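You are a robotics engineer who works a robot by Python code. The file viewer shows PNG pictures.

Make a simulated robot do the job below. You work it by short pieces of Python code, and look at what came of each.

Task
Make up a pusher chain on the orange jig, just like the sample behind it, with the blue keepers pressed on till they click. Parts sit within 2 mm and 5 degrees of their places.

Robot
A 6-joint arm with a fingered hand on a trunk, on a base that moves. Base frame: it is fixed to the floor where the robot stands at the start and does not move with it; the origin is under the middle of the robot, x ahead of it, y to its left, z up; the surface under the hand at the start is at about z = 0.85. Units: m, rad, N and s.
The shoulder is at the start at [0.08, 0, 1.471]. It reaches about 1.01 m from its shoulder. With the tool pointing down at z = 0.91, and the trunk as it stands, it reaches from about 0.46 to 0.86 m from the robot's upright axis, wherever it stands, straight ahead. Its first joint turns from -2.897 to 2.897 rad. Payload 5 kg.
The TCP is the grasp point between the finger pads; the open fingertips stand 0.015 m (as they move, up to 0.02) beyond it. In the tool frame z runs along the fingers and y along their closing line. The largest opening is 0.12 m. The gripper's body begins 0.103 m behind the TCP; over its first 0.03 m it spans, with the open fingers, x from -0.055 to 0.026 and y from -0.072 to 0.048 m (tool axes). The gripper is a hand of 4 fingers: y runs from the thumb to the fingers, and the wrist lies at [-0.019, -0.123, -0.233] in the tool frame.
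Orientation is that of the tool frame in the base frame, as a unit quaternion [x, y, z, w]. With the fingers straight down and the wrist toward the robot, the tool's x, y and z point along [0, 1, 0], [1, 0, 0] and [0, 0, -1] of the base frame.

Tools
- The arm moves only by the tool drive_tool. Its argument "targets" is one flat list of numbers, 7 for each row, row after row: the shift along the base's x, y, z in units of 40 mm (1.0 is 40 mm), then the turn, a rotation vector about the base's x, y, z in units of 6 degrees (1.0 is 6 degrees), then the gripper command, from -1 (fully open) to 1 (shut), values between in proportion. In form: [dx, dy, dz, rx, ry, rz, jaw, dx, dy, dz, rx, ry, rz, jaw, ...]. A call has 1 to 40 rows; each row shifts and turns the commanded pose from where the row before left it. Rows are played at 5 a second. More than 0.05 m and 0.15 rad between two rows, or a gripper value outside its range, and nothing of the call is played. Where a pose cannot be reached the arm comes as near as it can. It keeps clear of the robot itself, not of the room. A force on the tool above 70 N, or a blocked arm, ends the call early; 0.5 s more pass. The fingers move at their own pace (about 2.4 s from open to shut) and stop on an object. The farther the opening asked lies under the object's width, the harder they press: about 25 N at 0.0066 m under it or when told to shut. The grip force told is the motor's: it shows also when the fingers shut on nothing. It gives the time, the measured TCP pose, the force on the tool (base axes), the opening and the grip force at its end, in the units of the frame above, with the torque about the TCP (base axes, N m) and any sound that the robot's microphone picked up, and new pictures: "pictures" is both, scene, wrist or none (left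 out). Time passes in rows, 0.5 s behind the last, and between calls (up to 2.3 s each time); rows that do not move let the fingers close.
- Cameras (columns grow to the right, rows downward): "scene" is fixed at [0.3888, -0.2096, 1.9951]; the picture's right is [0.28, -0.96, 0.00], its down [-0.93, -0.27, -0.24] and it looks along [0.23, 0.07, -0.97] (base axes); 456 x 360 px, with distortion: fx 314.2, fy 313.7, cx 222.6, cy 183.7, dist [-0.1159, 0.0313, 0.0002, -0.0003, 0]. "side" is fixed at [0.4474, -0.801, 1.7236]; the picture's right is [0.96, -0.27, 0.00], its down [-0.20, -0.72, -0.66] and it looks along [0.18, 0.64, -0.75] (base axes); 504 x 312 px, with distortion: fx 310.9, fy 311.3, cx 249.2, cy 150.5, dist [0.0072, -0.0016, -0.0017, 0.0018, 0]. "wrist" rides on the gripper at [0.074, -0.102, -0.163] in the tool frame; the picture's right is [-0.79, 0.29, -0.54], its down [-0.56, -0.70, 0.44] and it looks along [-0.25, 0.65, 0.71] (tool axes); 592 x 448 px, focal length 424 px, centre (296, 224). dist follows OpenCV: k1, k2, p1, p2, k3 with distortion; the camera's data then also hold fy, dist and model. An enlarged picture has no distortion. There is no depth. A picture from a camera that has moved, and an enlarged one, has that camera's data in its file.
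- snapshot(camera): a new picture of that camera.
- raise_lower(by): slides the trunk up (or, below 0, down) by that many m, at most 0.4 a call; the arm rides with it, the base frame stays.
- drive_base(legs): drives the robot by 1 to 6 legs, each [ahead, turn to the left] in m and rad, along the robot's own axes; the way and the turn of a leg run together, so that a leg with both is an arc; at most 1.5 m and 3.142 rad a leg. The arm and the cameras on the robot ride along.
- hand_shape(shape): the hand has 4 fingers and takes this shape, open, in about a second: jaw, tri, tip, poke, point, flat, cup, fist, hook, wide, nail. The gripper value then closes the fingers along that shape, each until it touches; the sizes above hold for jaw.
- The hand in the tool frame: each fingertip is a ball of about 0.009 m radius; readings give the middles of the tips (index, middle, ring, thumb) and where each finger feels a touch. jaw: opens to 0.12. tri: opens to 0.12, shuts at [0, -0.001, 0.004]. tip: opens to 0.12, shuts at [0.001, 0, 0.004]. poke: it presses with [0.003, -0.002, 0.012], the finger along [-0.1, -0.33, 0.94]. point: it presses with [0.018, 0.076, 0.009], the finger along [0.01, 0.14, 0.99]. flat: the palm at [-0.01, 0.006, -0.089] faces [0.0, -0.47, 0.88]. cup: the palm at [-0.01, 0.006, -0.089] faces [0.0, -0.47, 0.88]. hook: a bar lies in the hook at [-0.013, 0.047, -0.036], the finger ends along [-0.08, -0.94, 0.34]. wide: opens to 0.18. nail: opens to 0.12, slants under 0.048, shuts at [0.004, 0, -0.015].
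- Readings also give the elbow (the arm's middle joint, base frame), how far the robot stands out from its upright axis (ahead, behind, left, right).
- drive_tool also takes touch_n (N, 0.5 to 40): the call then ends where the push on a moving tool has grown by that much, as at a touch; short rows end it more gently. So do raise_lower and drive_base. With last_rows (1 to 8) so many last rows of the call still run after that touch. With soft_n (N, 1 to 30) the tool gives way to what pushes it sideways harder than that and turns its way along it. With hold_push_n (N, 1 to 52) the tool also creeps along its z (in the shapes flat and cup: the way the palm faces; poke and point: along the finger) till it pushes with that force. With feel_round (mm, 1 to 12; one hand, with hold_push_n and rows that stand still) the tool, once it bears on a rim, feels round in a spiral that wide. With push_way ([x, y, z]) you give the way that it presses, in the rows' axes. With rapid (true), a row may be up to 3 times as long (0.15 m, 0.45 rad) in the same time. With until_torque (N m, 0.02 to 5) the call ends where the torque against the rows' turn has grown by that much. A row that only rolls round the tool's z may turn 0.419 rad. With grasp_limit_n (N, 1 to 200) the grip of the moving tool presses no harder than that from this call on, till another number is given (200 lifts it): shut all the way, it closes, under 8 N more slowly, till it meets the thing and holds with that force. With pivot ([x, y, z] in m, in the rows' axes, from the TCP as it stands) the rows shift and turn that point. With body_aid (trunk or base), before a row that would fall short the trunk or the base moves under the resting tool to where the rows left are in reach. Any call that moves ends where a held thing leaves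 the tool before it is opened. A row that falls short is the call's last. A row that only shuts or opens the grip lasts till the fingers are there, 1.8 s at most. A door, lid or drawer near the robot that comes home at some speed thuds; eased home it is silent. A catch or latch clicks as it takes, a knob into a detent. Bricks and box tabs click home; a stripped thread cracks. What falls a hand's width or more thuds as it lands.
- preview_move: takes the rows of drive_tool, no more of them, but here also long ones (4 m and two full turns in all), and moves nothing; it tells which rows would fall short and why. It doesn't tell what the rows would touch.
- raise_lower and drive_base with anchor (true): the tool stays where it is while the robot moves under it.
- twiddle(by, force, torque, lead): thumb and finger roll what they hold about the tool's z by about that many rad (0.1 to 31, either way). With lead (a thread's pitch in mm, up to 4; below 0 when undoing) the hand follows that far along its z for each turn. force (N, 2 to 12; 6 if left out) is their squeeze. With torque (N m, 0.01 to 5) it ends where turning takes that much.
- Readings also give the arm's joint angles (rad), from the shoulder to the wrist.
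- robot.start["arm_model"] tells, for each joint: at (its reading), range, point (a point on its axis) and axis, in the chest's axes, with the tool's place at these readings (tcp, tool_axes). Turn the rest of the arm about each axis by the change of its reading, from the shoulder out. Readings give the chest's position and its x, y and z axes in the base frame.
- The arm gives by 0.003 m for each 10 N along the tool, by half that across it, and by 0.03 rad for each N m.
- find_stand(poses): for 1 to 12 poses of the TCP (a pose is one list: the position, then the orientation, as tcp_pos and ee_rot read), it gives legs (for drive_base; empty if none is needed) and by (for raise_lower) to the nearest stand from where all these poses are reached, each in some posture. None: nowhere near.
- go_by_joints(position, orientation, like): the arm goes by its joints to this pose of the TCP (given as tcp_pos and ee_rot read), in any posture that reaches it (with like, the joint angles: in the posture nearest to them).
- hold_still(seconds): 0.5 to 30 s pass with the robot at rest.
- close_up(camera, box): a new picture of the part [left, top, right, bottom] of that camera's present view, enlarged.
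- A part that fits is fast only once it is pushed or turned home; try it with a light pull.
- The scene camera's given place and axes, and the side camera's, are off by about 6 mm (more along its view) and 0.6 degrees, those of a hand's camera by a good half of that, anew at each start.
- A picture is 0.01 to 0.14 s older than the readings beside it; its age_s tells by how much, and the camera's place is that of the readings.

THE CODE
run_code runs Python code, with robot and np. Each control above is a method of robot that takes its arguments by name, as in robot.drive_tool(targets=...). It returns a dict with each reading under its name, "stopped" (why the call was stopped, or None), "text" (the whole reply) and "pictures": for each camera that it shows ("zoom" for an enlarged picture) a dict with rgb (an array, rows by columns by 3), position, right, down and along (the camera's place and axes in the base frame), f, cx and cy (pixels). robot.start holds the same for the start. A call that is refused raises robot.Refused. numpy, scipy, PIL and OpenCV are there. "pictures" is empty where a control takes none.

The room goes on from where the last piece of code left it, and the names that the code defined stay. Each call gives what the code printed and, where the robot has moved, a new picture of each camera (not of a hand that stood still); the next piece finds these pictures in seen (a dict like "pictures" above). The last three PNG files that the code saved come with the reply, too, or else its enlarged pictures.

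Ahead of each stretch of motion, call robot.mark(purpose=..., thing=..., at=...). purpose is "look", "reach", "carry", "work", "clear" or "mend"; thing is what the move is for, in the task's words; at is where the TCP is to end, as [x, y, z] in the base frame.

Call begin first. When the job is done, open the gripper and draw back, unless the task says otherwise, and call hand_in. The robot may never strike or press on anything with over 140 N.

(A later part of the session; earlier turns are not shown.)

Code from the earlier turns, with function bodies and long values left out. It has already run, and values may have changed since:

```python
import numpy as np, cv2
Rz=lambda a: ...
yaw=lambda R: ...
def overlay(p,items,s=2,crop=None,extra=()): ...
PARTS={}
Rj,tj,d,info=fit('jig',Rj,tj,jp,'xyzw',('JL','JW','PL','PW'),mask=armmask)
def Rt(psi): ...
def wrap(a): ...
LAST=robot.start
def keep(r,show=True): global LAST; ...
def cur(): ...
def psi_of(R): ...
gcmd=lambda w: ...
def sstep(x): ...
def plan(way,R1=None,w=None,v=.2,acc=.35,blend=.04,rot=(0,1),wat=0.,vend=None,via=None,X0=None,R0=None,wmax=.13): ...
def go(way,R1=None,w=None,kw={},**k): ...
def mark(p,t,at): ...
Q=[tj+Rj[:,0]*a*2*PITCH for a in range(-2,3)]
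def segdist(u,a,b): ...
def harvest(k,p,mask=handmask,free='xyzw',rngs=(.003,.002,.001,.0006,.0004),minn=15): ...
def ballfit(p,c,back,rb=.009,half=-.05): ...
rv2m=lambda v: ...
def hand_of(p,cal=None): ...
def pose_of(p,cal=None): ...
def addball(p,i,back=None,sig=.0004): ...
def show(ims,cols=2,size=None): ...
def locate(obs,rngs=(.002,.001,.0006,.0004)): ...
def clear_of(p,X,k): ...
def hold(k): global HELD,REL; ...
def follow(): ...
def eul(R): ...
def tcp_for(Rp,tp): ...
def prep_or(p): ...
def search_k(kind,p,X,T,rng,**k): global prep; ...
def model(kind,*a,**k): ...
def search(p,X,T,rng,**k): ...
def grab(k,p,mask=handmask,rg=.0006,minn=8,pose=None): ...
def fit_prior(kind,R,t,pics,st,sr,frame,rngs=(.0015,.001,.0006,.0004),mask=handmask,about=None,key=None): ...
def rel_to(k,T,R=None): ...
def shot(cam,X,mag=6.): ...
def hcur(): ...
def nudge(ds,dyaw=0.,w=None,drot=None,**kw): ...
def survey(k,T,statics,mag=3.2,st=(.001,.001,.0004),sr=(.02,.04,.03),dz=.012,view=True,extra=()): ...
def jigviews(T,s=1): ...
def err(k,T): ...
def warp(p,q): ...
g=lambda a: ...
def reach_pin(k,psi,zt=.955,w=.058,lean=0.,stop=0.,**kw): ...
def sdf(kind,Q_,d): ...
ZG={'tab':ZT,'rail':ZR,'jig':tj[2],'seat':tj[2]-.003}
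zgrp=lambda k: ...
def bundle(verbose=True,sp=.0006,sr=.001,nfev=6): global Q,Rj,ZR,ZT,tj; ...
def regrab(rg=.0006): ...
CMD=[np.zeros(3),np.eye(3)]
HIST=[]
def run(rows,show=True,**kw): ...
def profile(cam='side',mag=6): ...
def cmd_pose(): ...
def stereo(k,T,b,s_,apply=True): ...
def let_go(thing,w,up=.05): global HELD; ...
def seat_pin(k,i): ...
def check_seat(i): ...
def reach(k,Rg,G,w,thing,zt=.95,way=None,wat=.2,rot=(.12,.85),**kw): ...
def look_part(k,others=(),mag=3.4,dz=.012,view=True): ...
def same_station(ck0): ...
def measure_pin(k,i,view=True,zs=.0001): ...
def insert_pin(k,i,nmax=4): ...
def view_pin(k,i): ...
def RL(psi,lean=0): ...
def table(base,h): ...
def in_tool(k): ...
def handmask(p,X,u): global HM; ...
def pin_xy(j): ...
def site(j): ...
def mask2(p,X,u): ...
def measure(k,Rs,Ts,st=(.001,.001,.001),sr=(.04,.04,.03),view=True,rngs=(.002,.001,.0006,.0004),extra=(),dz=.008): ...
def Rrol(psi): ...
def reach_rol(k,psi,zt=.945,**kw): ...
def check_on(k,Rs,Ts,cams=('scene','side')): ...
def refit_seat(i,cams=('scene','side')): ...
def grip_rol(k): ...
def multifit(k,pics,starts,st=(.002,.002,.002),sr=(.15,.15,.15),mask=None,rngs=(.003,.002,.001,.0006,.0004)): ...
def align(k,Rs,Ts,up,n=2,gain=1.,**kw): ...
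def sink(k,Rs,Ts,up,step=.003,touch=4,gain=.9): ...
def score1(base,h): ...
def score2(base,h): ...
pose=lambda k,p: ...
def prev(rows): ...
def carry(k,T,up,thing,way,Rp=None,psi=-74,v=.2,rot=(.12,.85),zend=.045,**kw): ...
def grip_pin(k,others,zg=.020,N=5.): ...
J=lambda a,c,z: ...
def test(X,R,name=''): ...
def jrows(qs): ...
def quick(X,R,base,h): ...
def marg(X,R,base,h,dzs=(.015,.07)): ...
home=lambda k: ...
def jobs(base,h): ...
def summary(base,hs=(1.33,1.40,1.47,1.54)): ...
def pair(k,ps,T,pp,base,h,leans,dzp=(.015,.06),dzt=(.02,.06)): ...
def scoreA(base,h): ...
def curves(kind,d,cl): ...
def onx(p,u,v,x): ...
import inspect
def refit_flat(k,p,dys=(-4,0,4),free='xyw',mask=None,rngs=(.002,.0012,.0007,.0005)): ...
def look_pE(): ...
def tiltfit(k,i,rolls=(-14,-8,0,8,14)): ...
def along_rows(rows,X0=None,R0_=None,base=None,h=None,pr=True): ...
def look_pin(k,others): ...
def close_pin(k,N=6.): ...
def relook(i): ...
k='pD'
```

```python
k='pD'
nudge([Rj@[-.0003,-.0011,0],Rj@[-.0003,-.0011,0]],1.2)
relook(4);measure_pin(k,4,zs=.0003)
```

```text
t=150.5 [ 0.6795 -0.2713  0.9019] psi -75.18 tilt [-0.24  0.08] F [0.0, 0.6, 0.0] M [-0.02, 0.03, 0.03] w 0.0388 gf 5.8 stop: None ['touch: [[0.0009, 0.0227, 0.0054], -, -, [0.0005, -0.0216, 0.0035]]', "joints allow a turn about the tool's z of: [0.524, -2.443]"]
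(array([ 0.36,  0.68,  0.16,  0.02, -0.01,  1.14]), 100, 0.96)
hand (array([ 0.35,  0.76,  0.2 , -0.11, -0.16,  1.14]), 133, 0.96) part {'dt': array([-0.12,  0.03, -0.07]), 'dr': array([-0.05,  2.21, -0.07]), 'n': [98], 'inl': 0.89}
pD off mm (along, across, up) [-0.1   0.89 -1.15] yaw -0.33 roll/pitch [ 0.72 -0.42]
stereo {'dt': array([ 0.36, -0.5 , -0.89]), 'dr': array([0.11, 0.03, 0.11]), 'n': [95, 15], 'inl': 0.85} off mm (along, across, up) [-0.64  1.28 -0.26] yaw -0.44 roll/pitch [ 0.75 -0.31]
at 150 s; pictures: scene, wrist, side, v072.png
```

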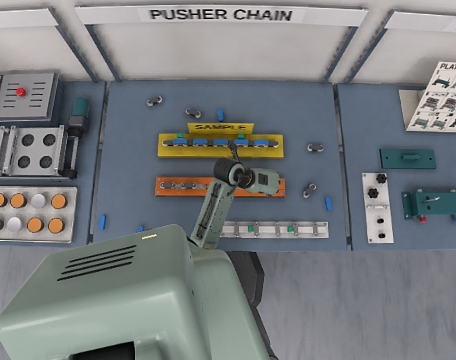

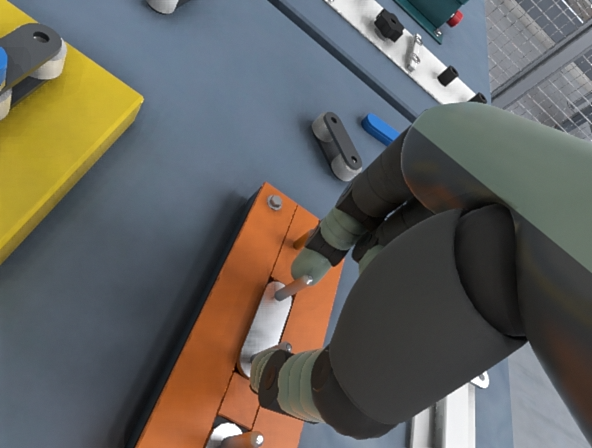

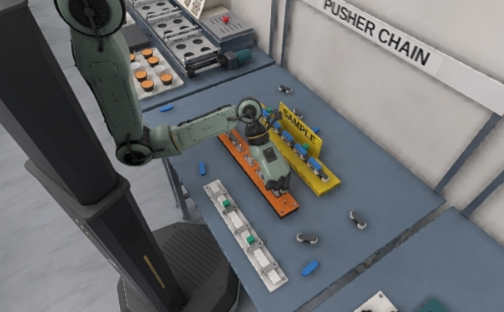

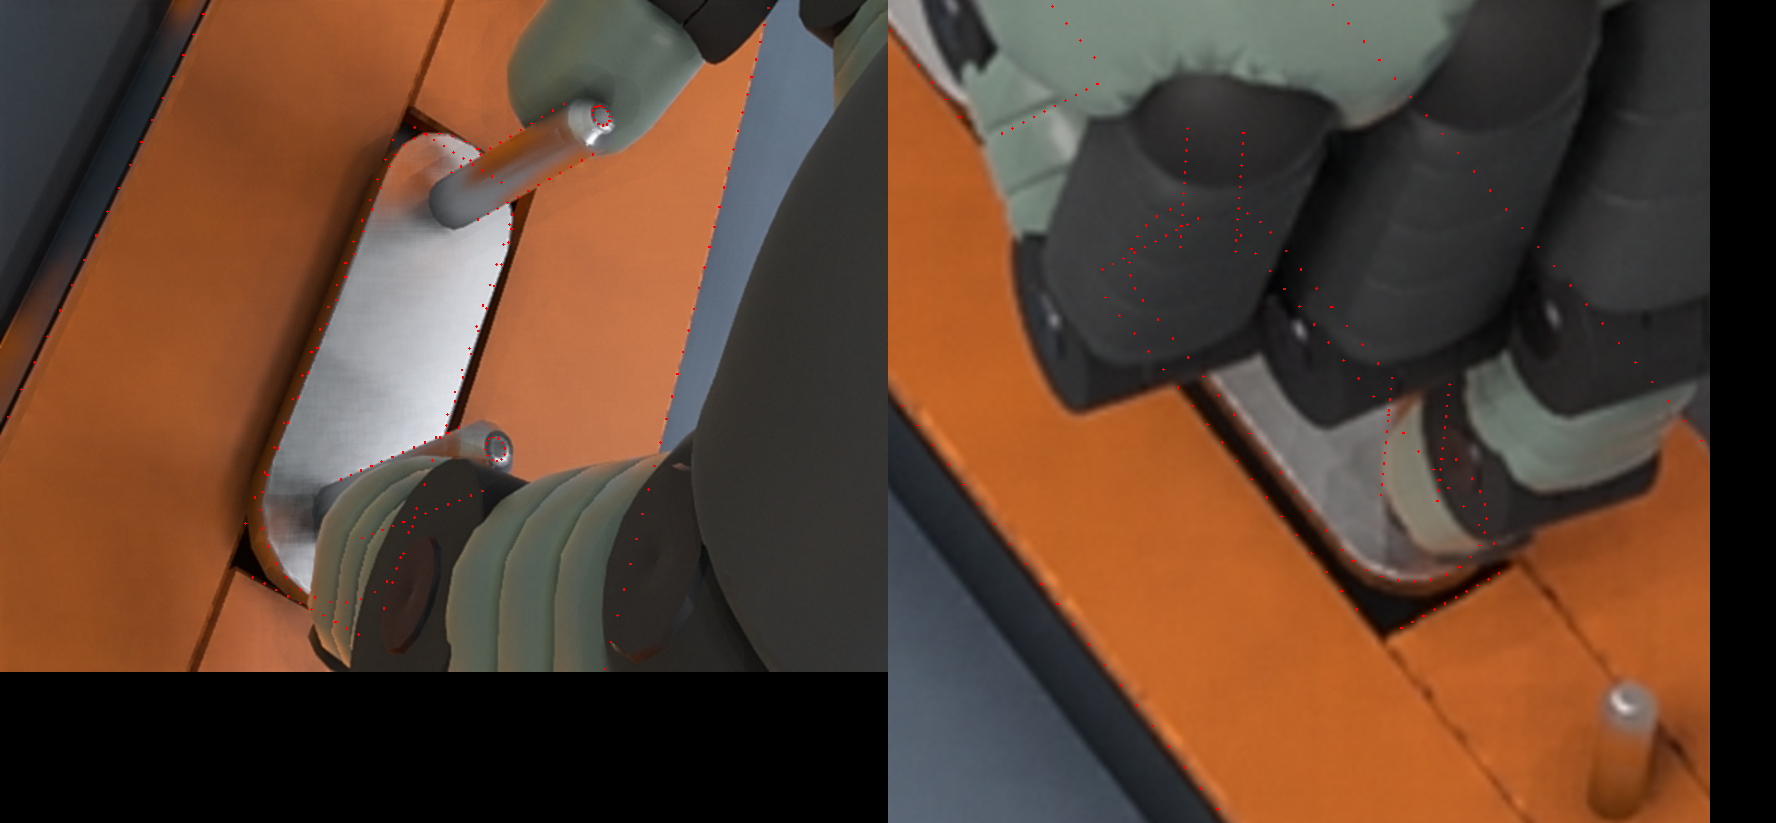

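```python
k='pD'
nudge([Rj@[.0006,-.0008,-.0003],Rj@[0,-.0009,-.0004],Rj@[0,-.0009,0]],.3)
relook(4);tiltfit(k,4,(-3,0,3,6))
```

```text
t=151.4 [ 0.6787 -0.2734  0.901 ] psi -74.60 tilt [-0.23 -0.03] F [-0.7, -0.2, -0.1] M [0.02, 0.0, 0.03] w 0.0388 gf 6.0 stop: None ['touch: [[0.0012, 0.0228, 0.0052], -, -, [0.0003, -0.0211, 0.0037]]', "joints allow a turn about the tool's z of: [0.524, -2.443]"]
(array([-0.66,  1.05,  0.4 , -0.37,  0.09,  0.51]), 125, 0.94)
[82, 82, 82, 82]
off mm (along, across, up) [ 0.72  0.04 -1.42] yaw 0.17 roll/pitch [ 4.52 -0.26] (array([0.0025, 0.0006, 0.029 ]), np.float64(1.2462352384613382))
edge A [ 0.69  8.51 -0.76]
edge B [ 0.74 -8.43 -2.09]
at 151 s; pictures: scene, wrist, side, v073.png
```

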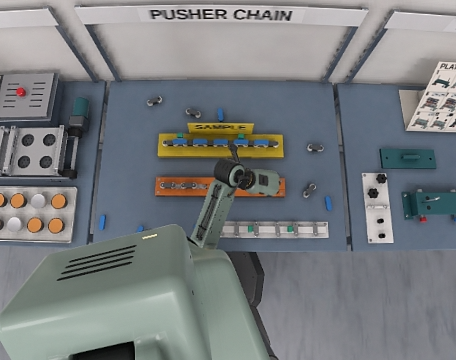

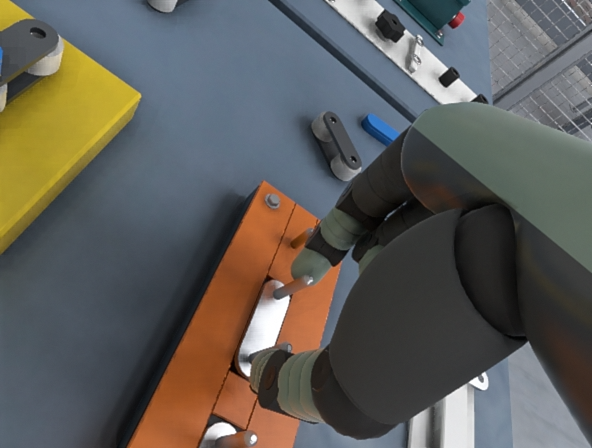

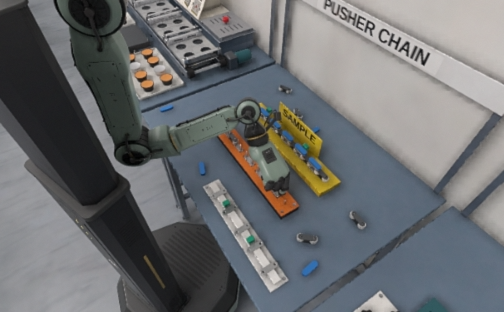

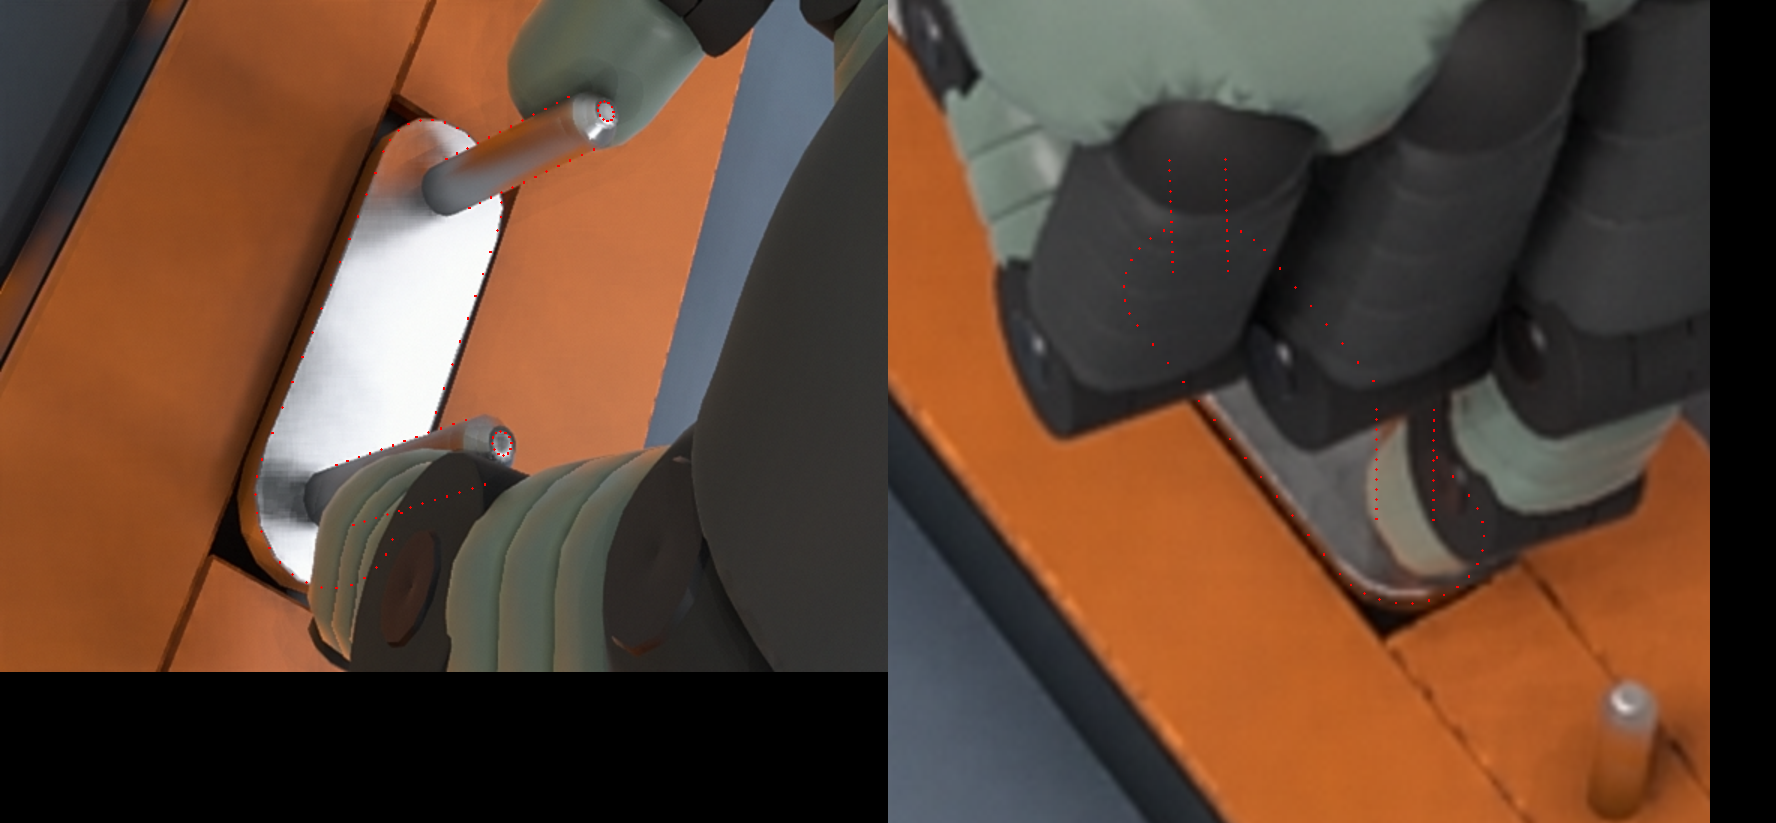

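```python
k='pD'
mark('clear','pin link',cur()[0]+[0,0,.03])
run([np.r_[Rj@[-.0004,.0003,-.0012]/.04,0,0,0,1],np.r_[0,0,0,0,0,0,gcmd(.049)]]);HELD=None
print(locate([(shot('wrist',X_,m_),kk) for kk,X_,m_ in jigviews(Q[4])],(.003,.0015,.0008,.0005)))
PARTS[k][1:]=Rj.copy(),np.r_[Q[4][:2],ZG['seat']]
b=shot('wrist',Q[4]+[0,0,.01],3.2);s_=shot('side',Q[4])
R,t,info=fit_prior(*PARTS[k],[b],(.001,.001,.0005),(.1,.05,.03),Rj,rngs=(.002,.001,.0006,.0004));PARTS[k][1:]=R,t;print(info,rel_to(k,Q[4]))
show([overlay(b,[PARTS[k]],1.5),overlay(s_,[PARTS[k]],5,(Q[4],.045))])
```

```text
t=153.1 [ 0.6772 -0.2724  0.9   ] psi -74.71 tilt [-0.34 -0.05] F [0.7, 0.7, 0.0] M [0.0, 0.0, 0.01] w 0.0471 gf 0.0 stop: None ["joints allow a turn about the tool's z of: [0.524, -2.443]"]
(array([-0.07,  0.03,  0.18, -0.12, -0.39,  0.93]), 122, 0.83)
{'dt': array([-0.31, -0.52,  0.28]), 'dr': array([-0.32, -0.27,  0.04]), 'n': [95], 'inl': 0.89} off mm (along, across, up) [-0.31 -0.52 -2.79] yaw 0.04 roll/pitch [-0.32 -0.27]
at 153 s; pictures: scene, wrist, side, v074.png
```

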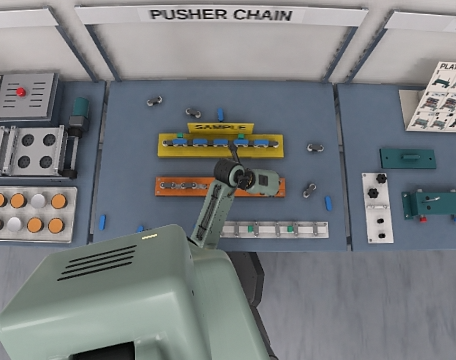

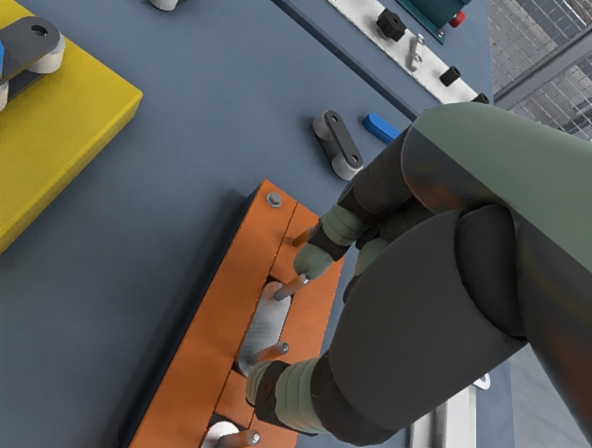

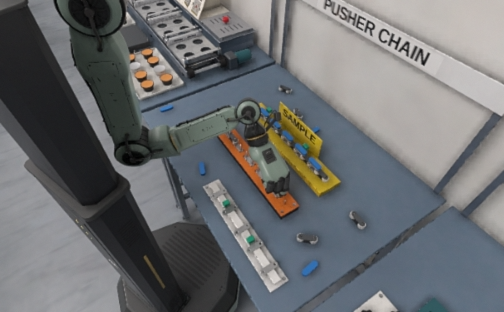

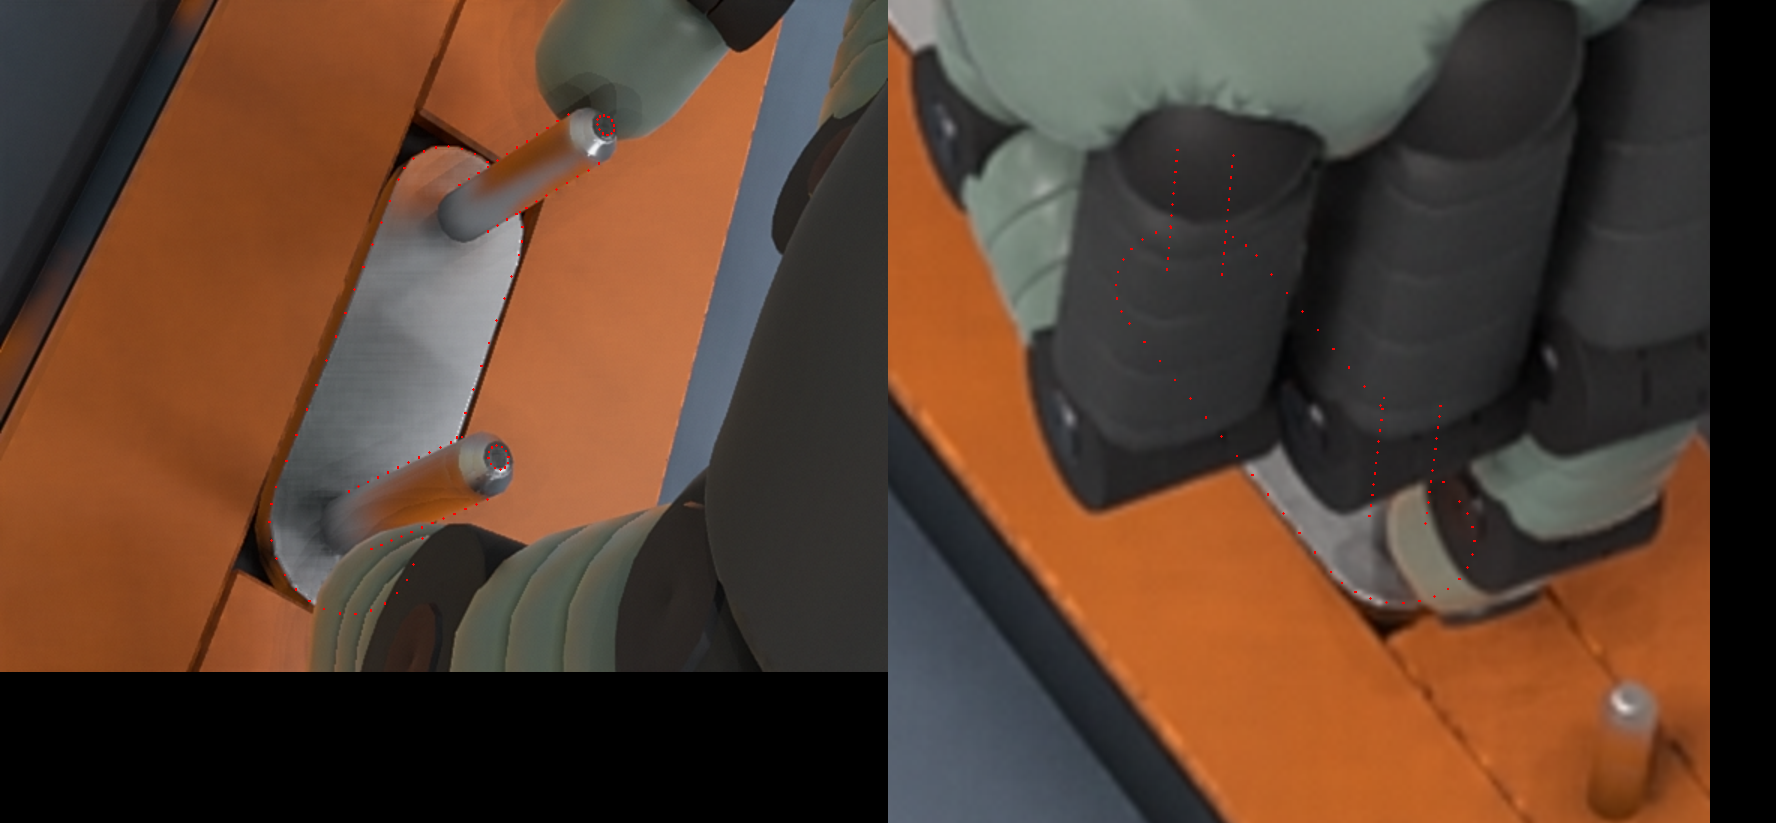

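```python
seat_pin('pD',4)
print(LAST['robot x, y, heading'],LAST['chest position'])
for hd in (38,50,58,65,72,80):
    summary((0.2687,-0.1894,np.radians(hd)))
```

```text
[0.2687, -0.1894, 0.665] [0.2667, -0.1869, 1.4705]
[ 0.269 -0.189] 38 pD:abcd rC:abcd rD:-bcd rE:abcd t1:---- t3:-bcd t5:--cd t2:---- t4:---- kC:--c- kD:-bcd rF:--cd kA:--cd kB:---- kE:-bc- Q5l:a--- Q4:---- g2:---- g3:---- g4:--cd g5:--cd q0:---- q1:---- q2:---- q3:-bcd q4:--cd
[ 0.269 -0.189] 50 pD:abcd rC:abcd rD:-bcd rE:abcd t1:---- t3:-bcd t5:--cd t2:---- t4:---- kC:--c- kD:-bcd rF:--cd kA:-b-- kB:---- kE:-bc- Q5l:abcd Q4:--cd g2:---- g3:-bcd g4:--cd g5:-bcd q0:---- q1:---- q2:-bcd q3:-bcd q4:--cd
[ 0.269 -0.189] 58 pD:abcd rC:abcd rD:-bcd rE:abcd t1:--c- t3:abcd t5:-bcd t2:---- t4:---- kC:--cd kD:-bcd rF:-bcd kA:-b-- kB:---- kE:-bc- Q5l:abcd Q4:--cd g2:-bcd g3:-bcd g4:--cd g5:-bcd q0:---- q1:---- q2:-bcd q3:-bcd q4:--cd
[ 0.269 -0.189] 65 pD:abcd rC:abcd rD:-bcd rE:abcd t1:-bcd t3:abcd t5:-bcd t2:---- t4:---- kC:--cd kD:-bcd rF:-bcd kA:-b-- kB:---- kE:-bc- Q5l:abcd Q4:--cd g2:-bcd g3:-bcd g4:--cd g5:-bcd q0:---- q1:-bcd q2:abcd q3:-bcd q4:--cd
[ 0.269 -0.189] 72 pD:abcd rC:abcd rD:-bcd rE:abc- t1:-bcd t3:abcd t5:-bcd t2:---- t4:---- kC:--cd kD:-bcd rF:-bcd kA:-b-- kB:---- kE:-bc- Q5l:abcd Q4:--cd g2:-bcd g3:-bcd g4:-bcd g5:-bcd q0:---- q1:-bcd q2:abcd q3:-bcd q4:-bcd
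[ 0.269 -0.189] 80 pD:abc- rC:abcd rD:-bcd rE:abc- t1:-bcd t3:abcd t5:--cd t2:---- t4:---- kC:--cd kD:---- rF:-bcd kA:abc- kB:---- kE:-b-- Q5l:abcd Q4:--cd g2:abcd g3:-bcd g4:-bcd g5:-bcd q0:---- q1:-bcd q2:abcd q3:-bcd q4:-bcd
at 153 s; pictures: none, as the robot has not moved
```

```python
X0,R0_=cmd_pose();Xe=J(.152,.085,.975)
rows=plan([X0+[0,0,.04],Xe],Rt(-62),None,rot=(.35,1),X0=X0,R0=R0_,v=.2,blend=.025);print(along_rows(rows,pr=False));prev(rows)
mark('clear','pin link',Xe);run(rows)
c=np.array(LAST['robot x, y, heading']);turn=np.radians(66)-c[2];Xn=np.r_[c[:2],0]+Rz(turn)@(Xe-np.r_[c[:2],0]);print(Xn,(Xn-tj)@Rj)
mark('reach','roller link',Xn)
r=keep(robot.drive_base(legs=[[0,float(turn)]]));HIST.append((LAST['clock'],CMD[0].copy(),CMD[1].copy(),'base'))
CMD[0],CMD[1]=cur();HIST.append((LAST['clock'],CMD[0].copy(),CMD[1].copy(),'base'))
print(LAST['robot x, y, heading'],LAST['chest position'])
base2=(*LAST['chest position'][:2],LAST['robot x, y, heading'][2])
ims=check_seat(4);show(ims)
```

```text
0.07746649816582987
6 rows; every row is in reach
t=154.8 [ 0.7623 -0.2467  0.9752] psi -61.98 tilt [0.17 0.28] F [0.2, 0.2, -1.3] M [0.0, 0.02, -0.02] w 0.0471 gf 0.2 stop: None ["joints allow a turn about the tool's z of: [0.524, -2.094]"]
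[ 0.7312 -0.0102  0.975 ] [-0.0841  0.1233  0.1014]
t=156.9 [ 0.734  -0.013   0.9741] psi -34.82 tilt [0.25 0.26] F [-0.8, 0.2, 0.5] M [0.0, 0.02, 0.01] w 0.0471 gf 0.1 stop: None []
[0.2682, -0.1856, 1.142] [0.267, -0.1871, 1.4705]
sD 0.89 off mm (along, across, up) [-0.1  -0.3  -3.08] yaw -0.08 roll/pitch [0.66 0.44]
  flat: off mm (along, across, up) [-0.09 -0.35 -3.07] yaw -0.13 roll/pitch [0. 0.]
at 157 s; pictures: scene, wrist, side, v075.png
```

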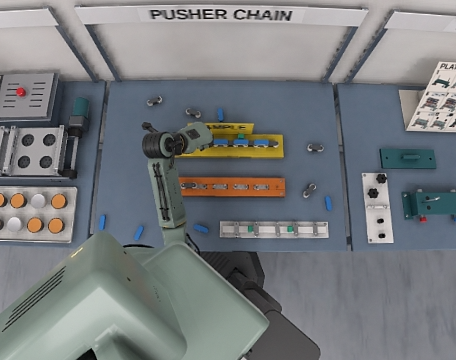

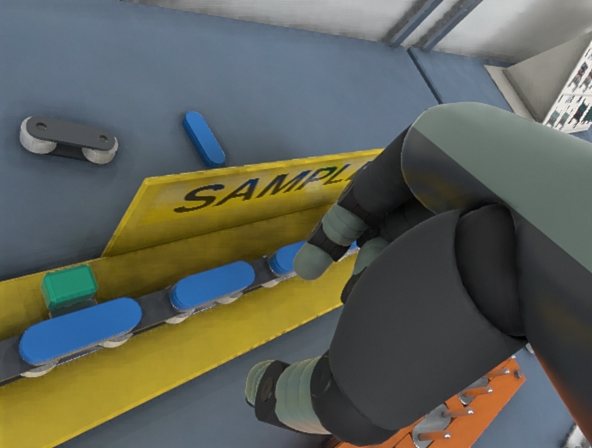

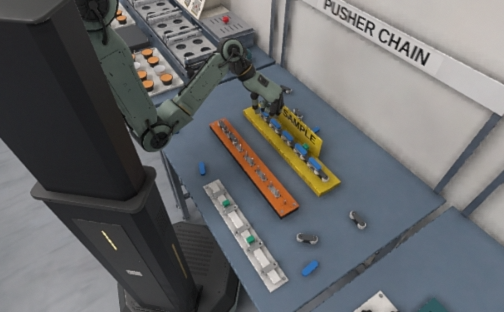

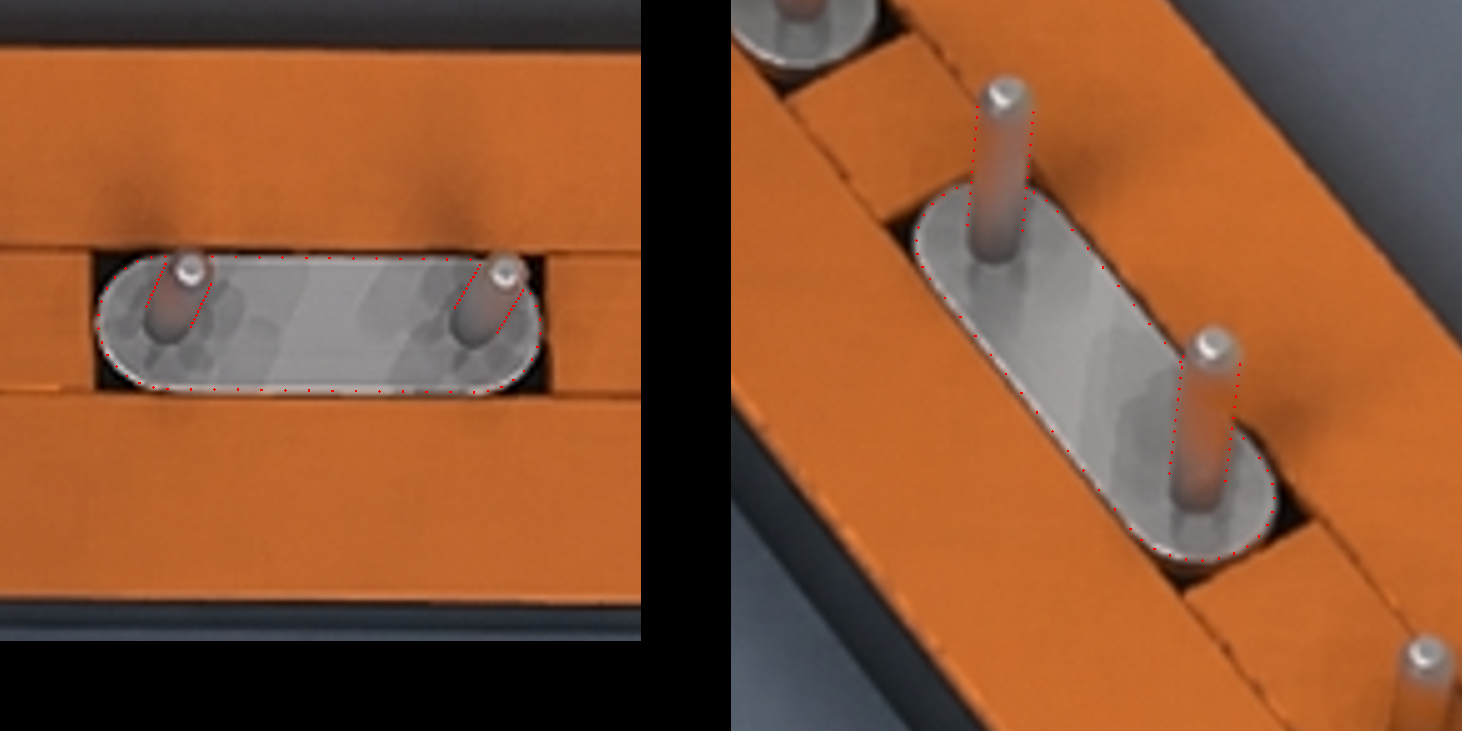

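```python
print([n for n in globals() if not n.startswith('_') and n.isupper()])
Xs=J(-.115,.215,.96)
pw=shot('wrist',Xs,4);pS=shot('side',Xs);pC=shot('scene',Xs)
cand=[J(a,c,.96) for a in(-.12,-.11,-.10) for c in(.21,.22,.23)]
show([overlay(p,[],1.2,extra=cand) for p in (pw,pS,pC)],3)
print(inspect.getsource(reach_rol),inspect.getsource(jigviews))
```

```text
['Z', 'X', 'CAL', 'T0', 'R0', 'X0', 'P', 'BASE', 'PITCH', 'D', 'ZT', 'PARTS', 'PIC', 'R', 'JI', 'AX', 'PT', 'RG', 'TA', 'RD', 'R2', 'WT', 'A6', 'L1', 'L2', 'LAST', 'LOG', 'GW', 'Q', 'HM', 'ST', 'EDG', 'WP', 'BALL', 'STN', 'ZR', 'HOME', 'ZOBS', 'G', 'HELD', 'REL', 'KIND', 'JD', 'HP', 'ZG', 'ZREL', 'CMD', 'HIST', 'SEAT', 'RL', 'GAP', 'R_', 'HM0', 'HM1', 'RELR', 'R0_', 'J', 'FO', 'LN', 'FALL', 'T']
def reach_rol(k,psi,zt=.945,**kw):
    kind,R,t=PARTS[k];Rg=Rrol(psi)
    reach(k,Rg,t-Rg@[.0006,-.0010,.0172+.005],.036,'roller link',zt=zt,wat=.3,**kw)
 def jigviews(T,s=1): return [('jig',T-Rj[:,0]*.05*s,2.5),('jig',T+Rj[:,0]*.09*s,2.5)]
at 157 s; pictures: v076.png
```

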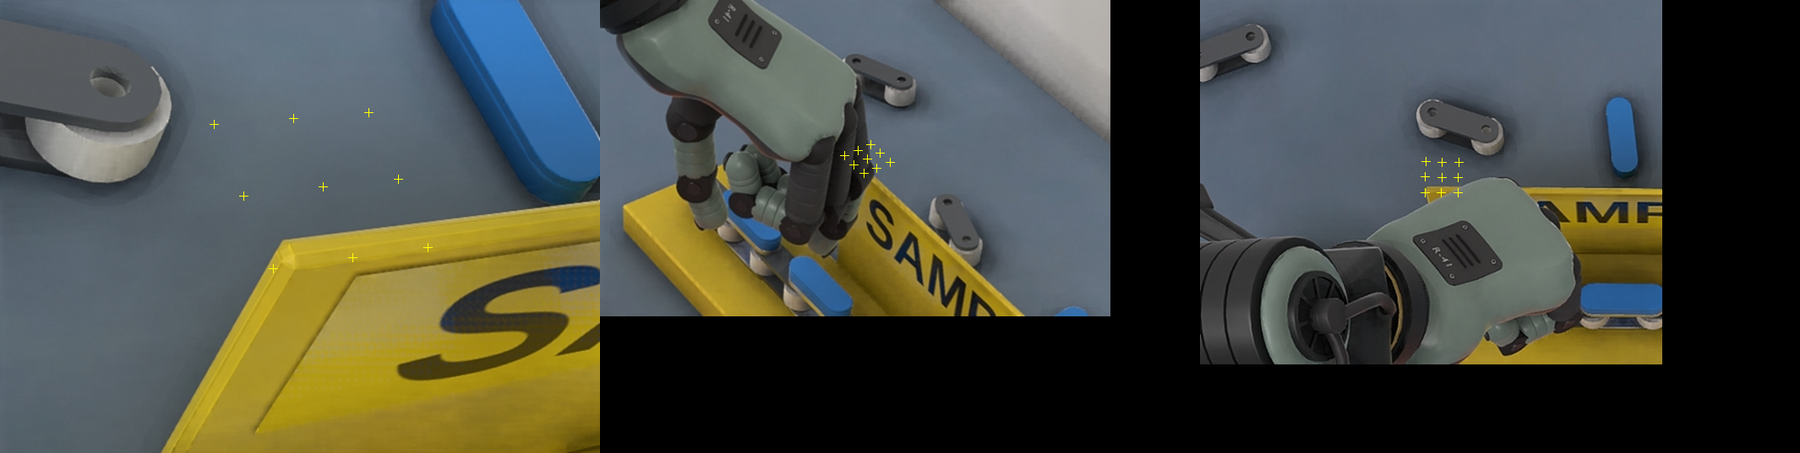

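```python
def go(way,R1,w,purpose,thing,at=None,pr=False,minm=.015,**kw):
    X0,R0_=cmd_pose();kw.setdefault('vend',(.015,.06));rk={a:kw.pop(a) for a in ('touch_n','grasp_limit_n') if a in kw}
    rows=plan(way,R1,w,X0=X0,R0=R0_,**kw);m=along_rows(rows,X0,R0_,pr=pr);print('margin %.2f'%m);prev(rows)
    if m<minm: along_rows(rows,X0,R0_);raise RuntimeError('tight')
    mark(purpose,thing,way[-1] if at is None else at);return run(rows,**rk)
k='rD';kind,R,t=PARTS[k];psi=wrap(yaw(R)+90);Rg=Rrol(psi);G=t-Rg@[.0006,-.0010,.0168+.008];print(psi,G)
X0,_=cmd_pose()
go([J(-.10,.18,.998),np.r_[G[:2],.995],G],Rg,.036,'reach','roller link',rot=(0,.55),wat=.1,blend=.035)
p=look_pin(k,[('kE',4)] if False else [])
show([overlay(p,[PARTS[k]],1.6)],1)
```

```text
-2.5893584152908034 [0.8969 0.0651 0.8753]
margin 0.21
12 rows; every row is in reach
t=159.8 [0.8989 0.0658 0.874 ] psi -2.67 tilt [-0.37 -2.1 ] F [0.1, 0.3, 0.3] M [0.01, -0.05, 0.0] w 0.0371 gf 0.1 stop: None ["joints allow a turn about the tool's z of: [1.571, -1.92]"]
(array([-0.28,  1.1 , -0.16,  0.32,  0.38, -0.39]), 100, 0.88)
scores [70, 70, 70, 70, 70] moved [ 0.08 -0.01  0.  ] 0.32
(array([-0.0017, -0.0023,  0.0236]), np.float64(0.3621707984639926)) [[0.0009, 0.0264, 0.0045], [-0.0114, -0.0044, -0.0556], [-0.0329, -0.0074, -0.065], [-0.0001, -0.0278, 0.0039]]
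at 160 s; pictures: scene, wrist, side, v077.png
```

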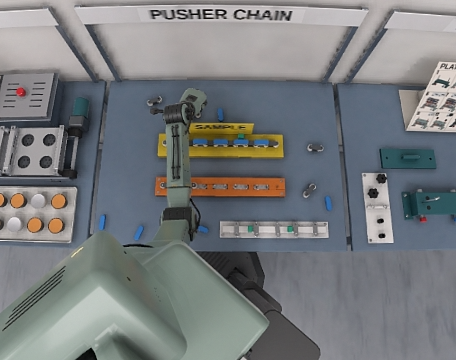

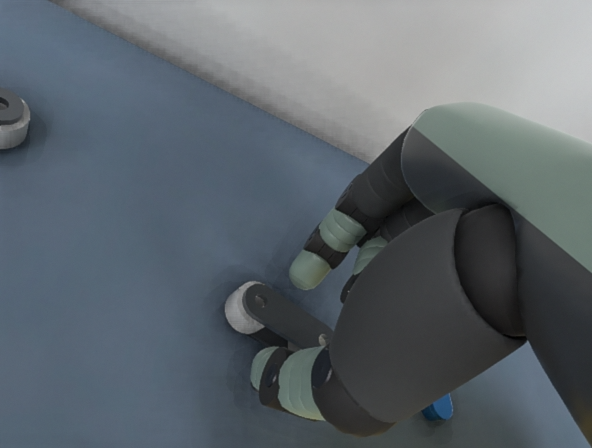

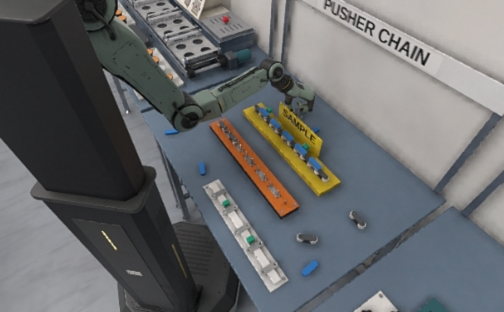

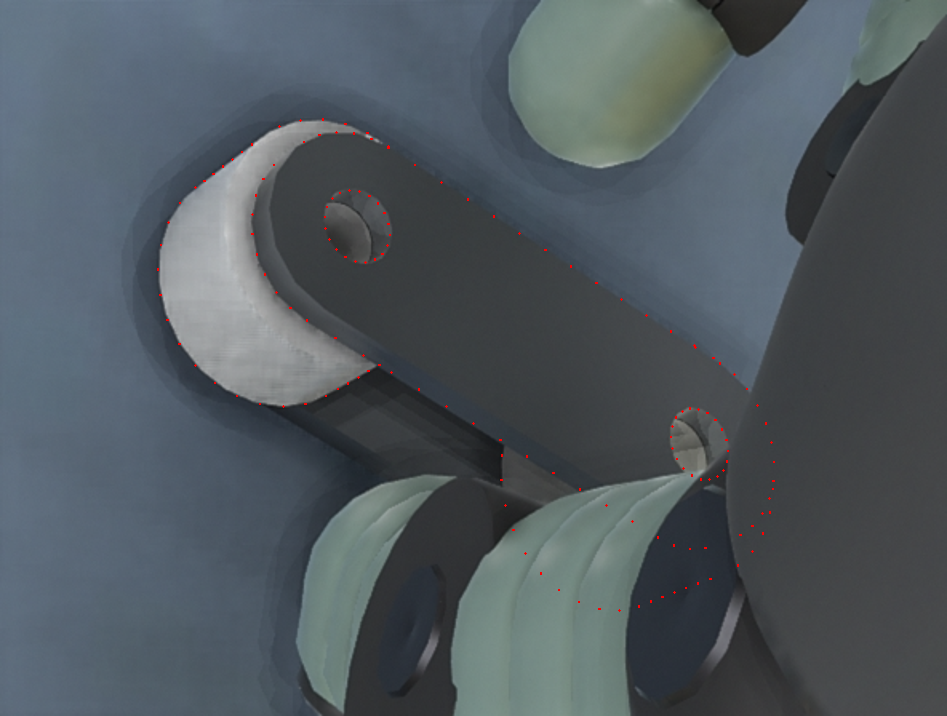

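```python
def grip_rol(k,zg=.0168):
    l,dy=in_tool(k);X,Rh=hcur();e=Rh@(l-[.0008,-.0014,zg])
    nudge([e*[1,1,.5],e*[0,0,.5]],dy if abs(dy)>.5 else 0)
    look_part(k,[],view=False);ck=LAST['clock']
    run([[0,0,0,0,0,0,1]],grasp_limit_n=7.9);same_station(ck);print(LAST['fingertips'])
    p=shot('wrist',PARTS[k][2]+[0,0,.012],3.4);hold(k)
    multifit(k,[p],[(0,0,0),(6,0,0),(-6,0,0),(0,0,4),(0,0,-4)],mask=handmask);print(eul(PARTS[k][1]),in_tool(k))
    return overlay(p,[PARTS[k]],1.6)
k='rD';show([grip_rol(k)],1)
```

```text
t=160.5 [0.8968 0.0632 0.8685] psi -2.59 tilt [-0.29 -2.18] F [-0.6, 0.9, 0.3] M [0.01, 0.02, -0.01] w 0.0371 gf 0.1 stop: None ["joints allow a turn about the tool's z of: [1.571, -1.92]"]
hand (array([-0.81,  0.69, -0.27,  0.05,  0.52, -0.11]), 103, 0.87) in tool (array([ 0.0014, -0.0003,  0.0174]), np.float64(0.3071981058728426))
t=162.4 [0.8969 0.0633 0.8686] psi -2.75 tilt [-0.46 -2.18] F [0.1, -0.8, -0.6] M [-0.01, 0.03, -0.05] w 0.0158 gf 7.6 stop: None ['mean force: [0.05, -0.14, 0.18]', 'touch: [[0.0016, 0.0083, 0.0003], -, -, [0.0017, -0.0088, -0.0008]]', "joints allow a turn about the tool's z of: [1.571, -1.92]"]
[[0.0015, 0.0115, 0.003], [-0.0104, -0.0047, -0.0608], [-0.033, -0.0076, -0.0708], [-0.0005, -0.015, 0.0035]]
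[65, 65, 65, 65, 65] 0.89 [73]
[ 1.34 -0.22] (array([ 0.0014, -0.0009,  0.0129]), np.float64(4.647290971826905))
at 162 s; pictures: scene, wrist, side, v078.png
```

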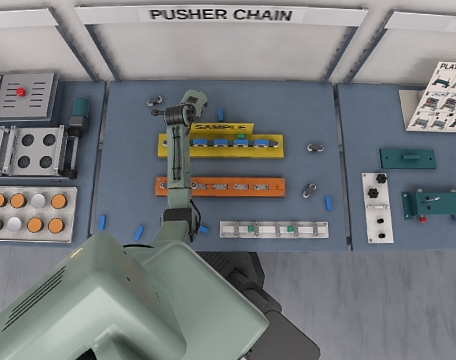

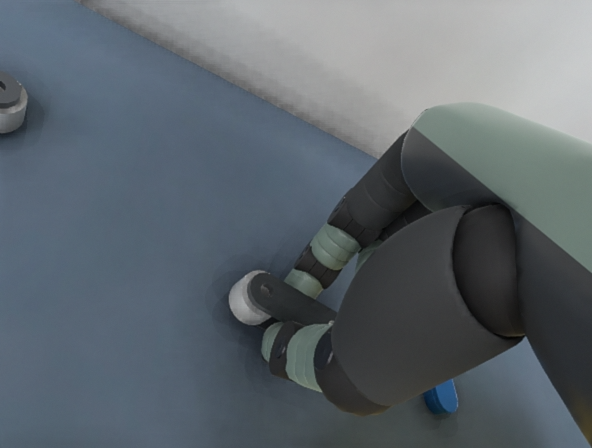

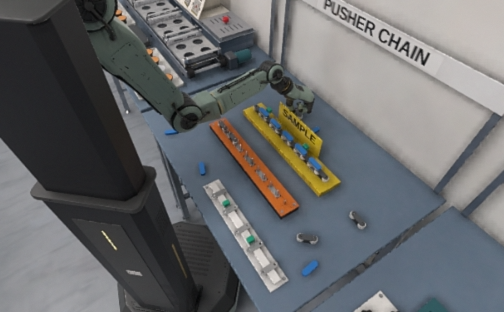

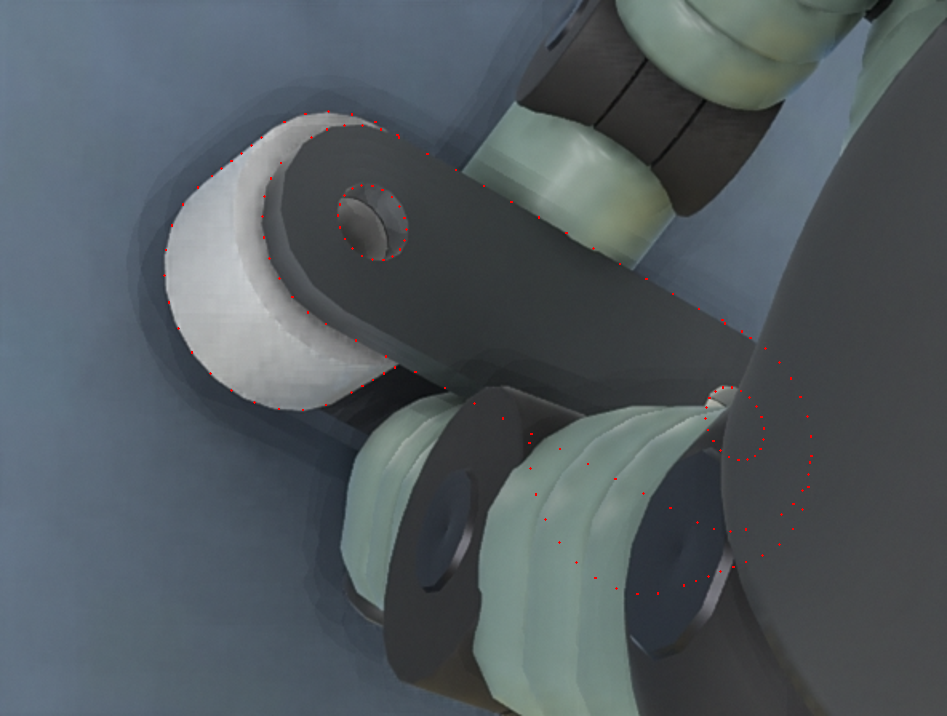

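```python
def carry2(k,Rs,Ts,up,thing,way,psi=16,pr=False,minm=.015,**kw):
    X0,R0_=cmd_pose()
    cands=[tcp_for(r,Ts+[0,0,up]) for r in ((Rs,) if PARTS[k][0]=='dog' else (Rs,Rs@Rz(np.pi)))]
    Xh,Rh=min(cands,key=lambda a:abs(wrap(psi_of(a[1])-psi)));kw.setdefault('vend',(.012,.05))
    return go(way(X0,Xh)+[Xh],Rh,None,'carry',thing,at=Xh-[0,0,up],pr=pr,minm=minm,**kw)
k='rD';Rs,Ts,dist=site(4);print(dist,(Ts-tj)@Rj,yaw(Rs))
r=carry2(k,Rs,Ts,.034,'roller link',lambda a,b:[np.r_[a[:2],1.002],J(-.085,.16,1.0),b+[0,0,.022]],rot=(.25,.9),blend=.03,pr=True)
if not r['stopped']: b,s_,ps=measure(k,Rs,Ts)
```

```text
0.03702525880198195 [-0.0378  0.0003  0.    ] -73.32899659391626
[0.897 0.064 0.875] [-109.  303.    2.] psi -3 m 0.28 1.09
[0.897 0.064 0.897] [-109.  303.   23.] psi -3 m 0.28 1.09
[0.897 0.064 0.932] [-109.  303.   58.] psi -3 m 0.28 1.09
[0.897 0.064 0.971] [-109.  303.   98.] psi -3 m 0.29 1.1
[0.878 0.055 1.001] [-105.  283.  127.] psi -2 m 0.28 1.09
[0.842 0.038 1.001] [-99. 243. 128.] psi 0 m 0.25 1.08
[0.807 0.021 1.001] [-92. 204. 127.] psi 2 m 0.23 1.07
[0.771 0.003 0.998] [-85. 165. 125.] psi 5 m 0.21 1.07
[ 0.738 -0.017  0.988] [-75. 128. 115.] psi 7 m 0.17 1.06
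[ 0.707 -0.038  0.976] [-64.  92. 102.] psi 9 m 0.11 1.06
[ 0.676 -0.059  0.963] [-53.  56.  89.] psi 11 m 0.07 1.07
[ 0.647 -0.078  0.95 ] [-43.  23.  77.] psi 12 m 0.07 1.07
[ 0.631 -0.088  0.938] [-38.   5.  64.] psi 12 m 0.08 1.08
[ 0.627 -0.091  0.927] [-36.   1.  54.] psi 12 m 0.09 1.08
[ 0.627 -0.091  0.921] [-36.   1.  47.] psi 12 m 0.09 1.08
margin 0.07
15 rows; every row is in reach
t=165.9 [ 0.6275 -0.0924  0.9202] psi 11.86 tilt [ 0.16 -0.72] F [-0.3, 0.3, -0.3] M [0.02, 0.01, 0.03] w 0.0132 gf 8.1 stop: None ['touch: [[0.0026, 0.0077, 0.0007], -, -, [0.0012, -0.0095, -0.0008]]', "joints allow a turn about the tool's z of: [0.349, -1.222]"]
hand (array([ 0.7 ,  0.47,  0.19,  0.08,  0.06, -0.36]), 99, 0.85) part {'dt': array([ 0.54, -0.19, -0.56]), 'dr': array([ 1.46, -0.25,  2.85]), 'n': [74, 107], 'inl': 0.92}
rD off mm (along, across, up) [-0.34  0.27 34.89] yaw -3.04 roll/pitch [-1.53  0.02]
at 166 s; pictures: scene, wrist, side, v079.png
```

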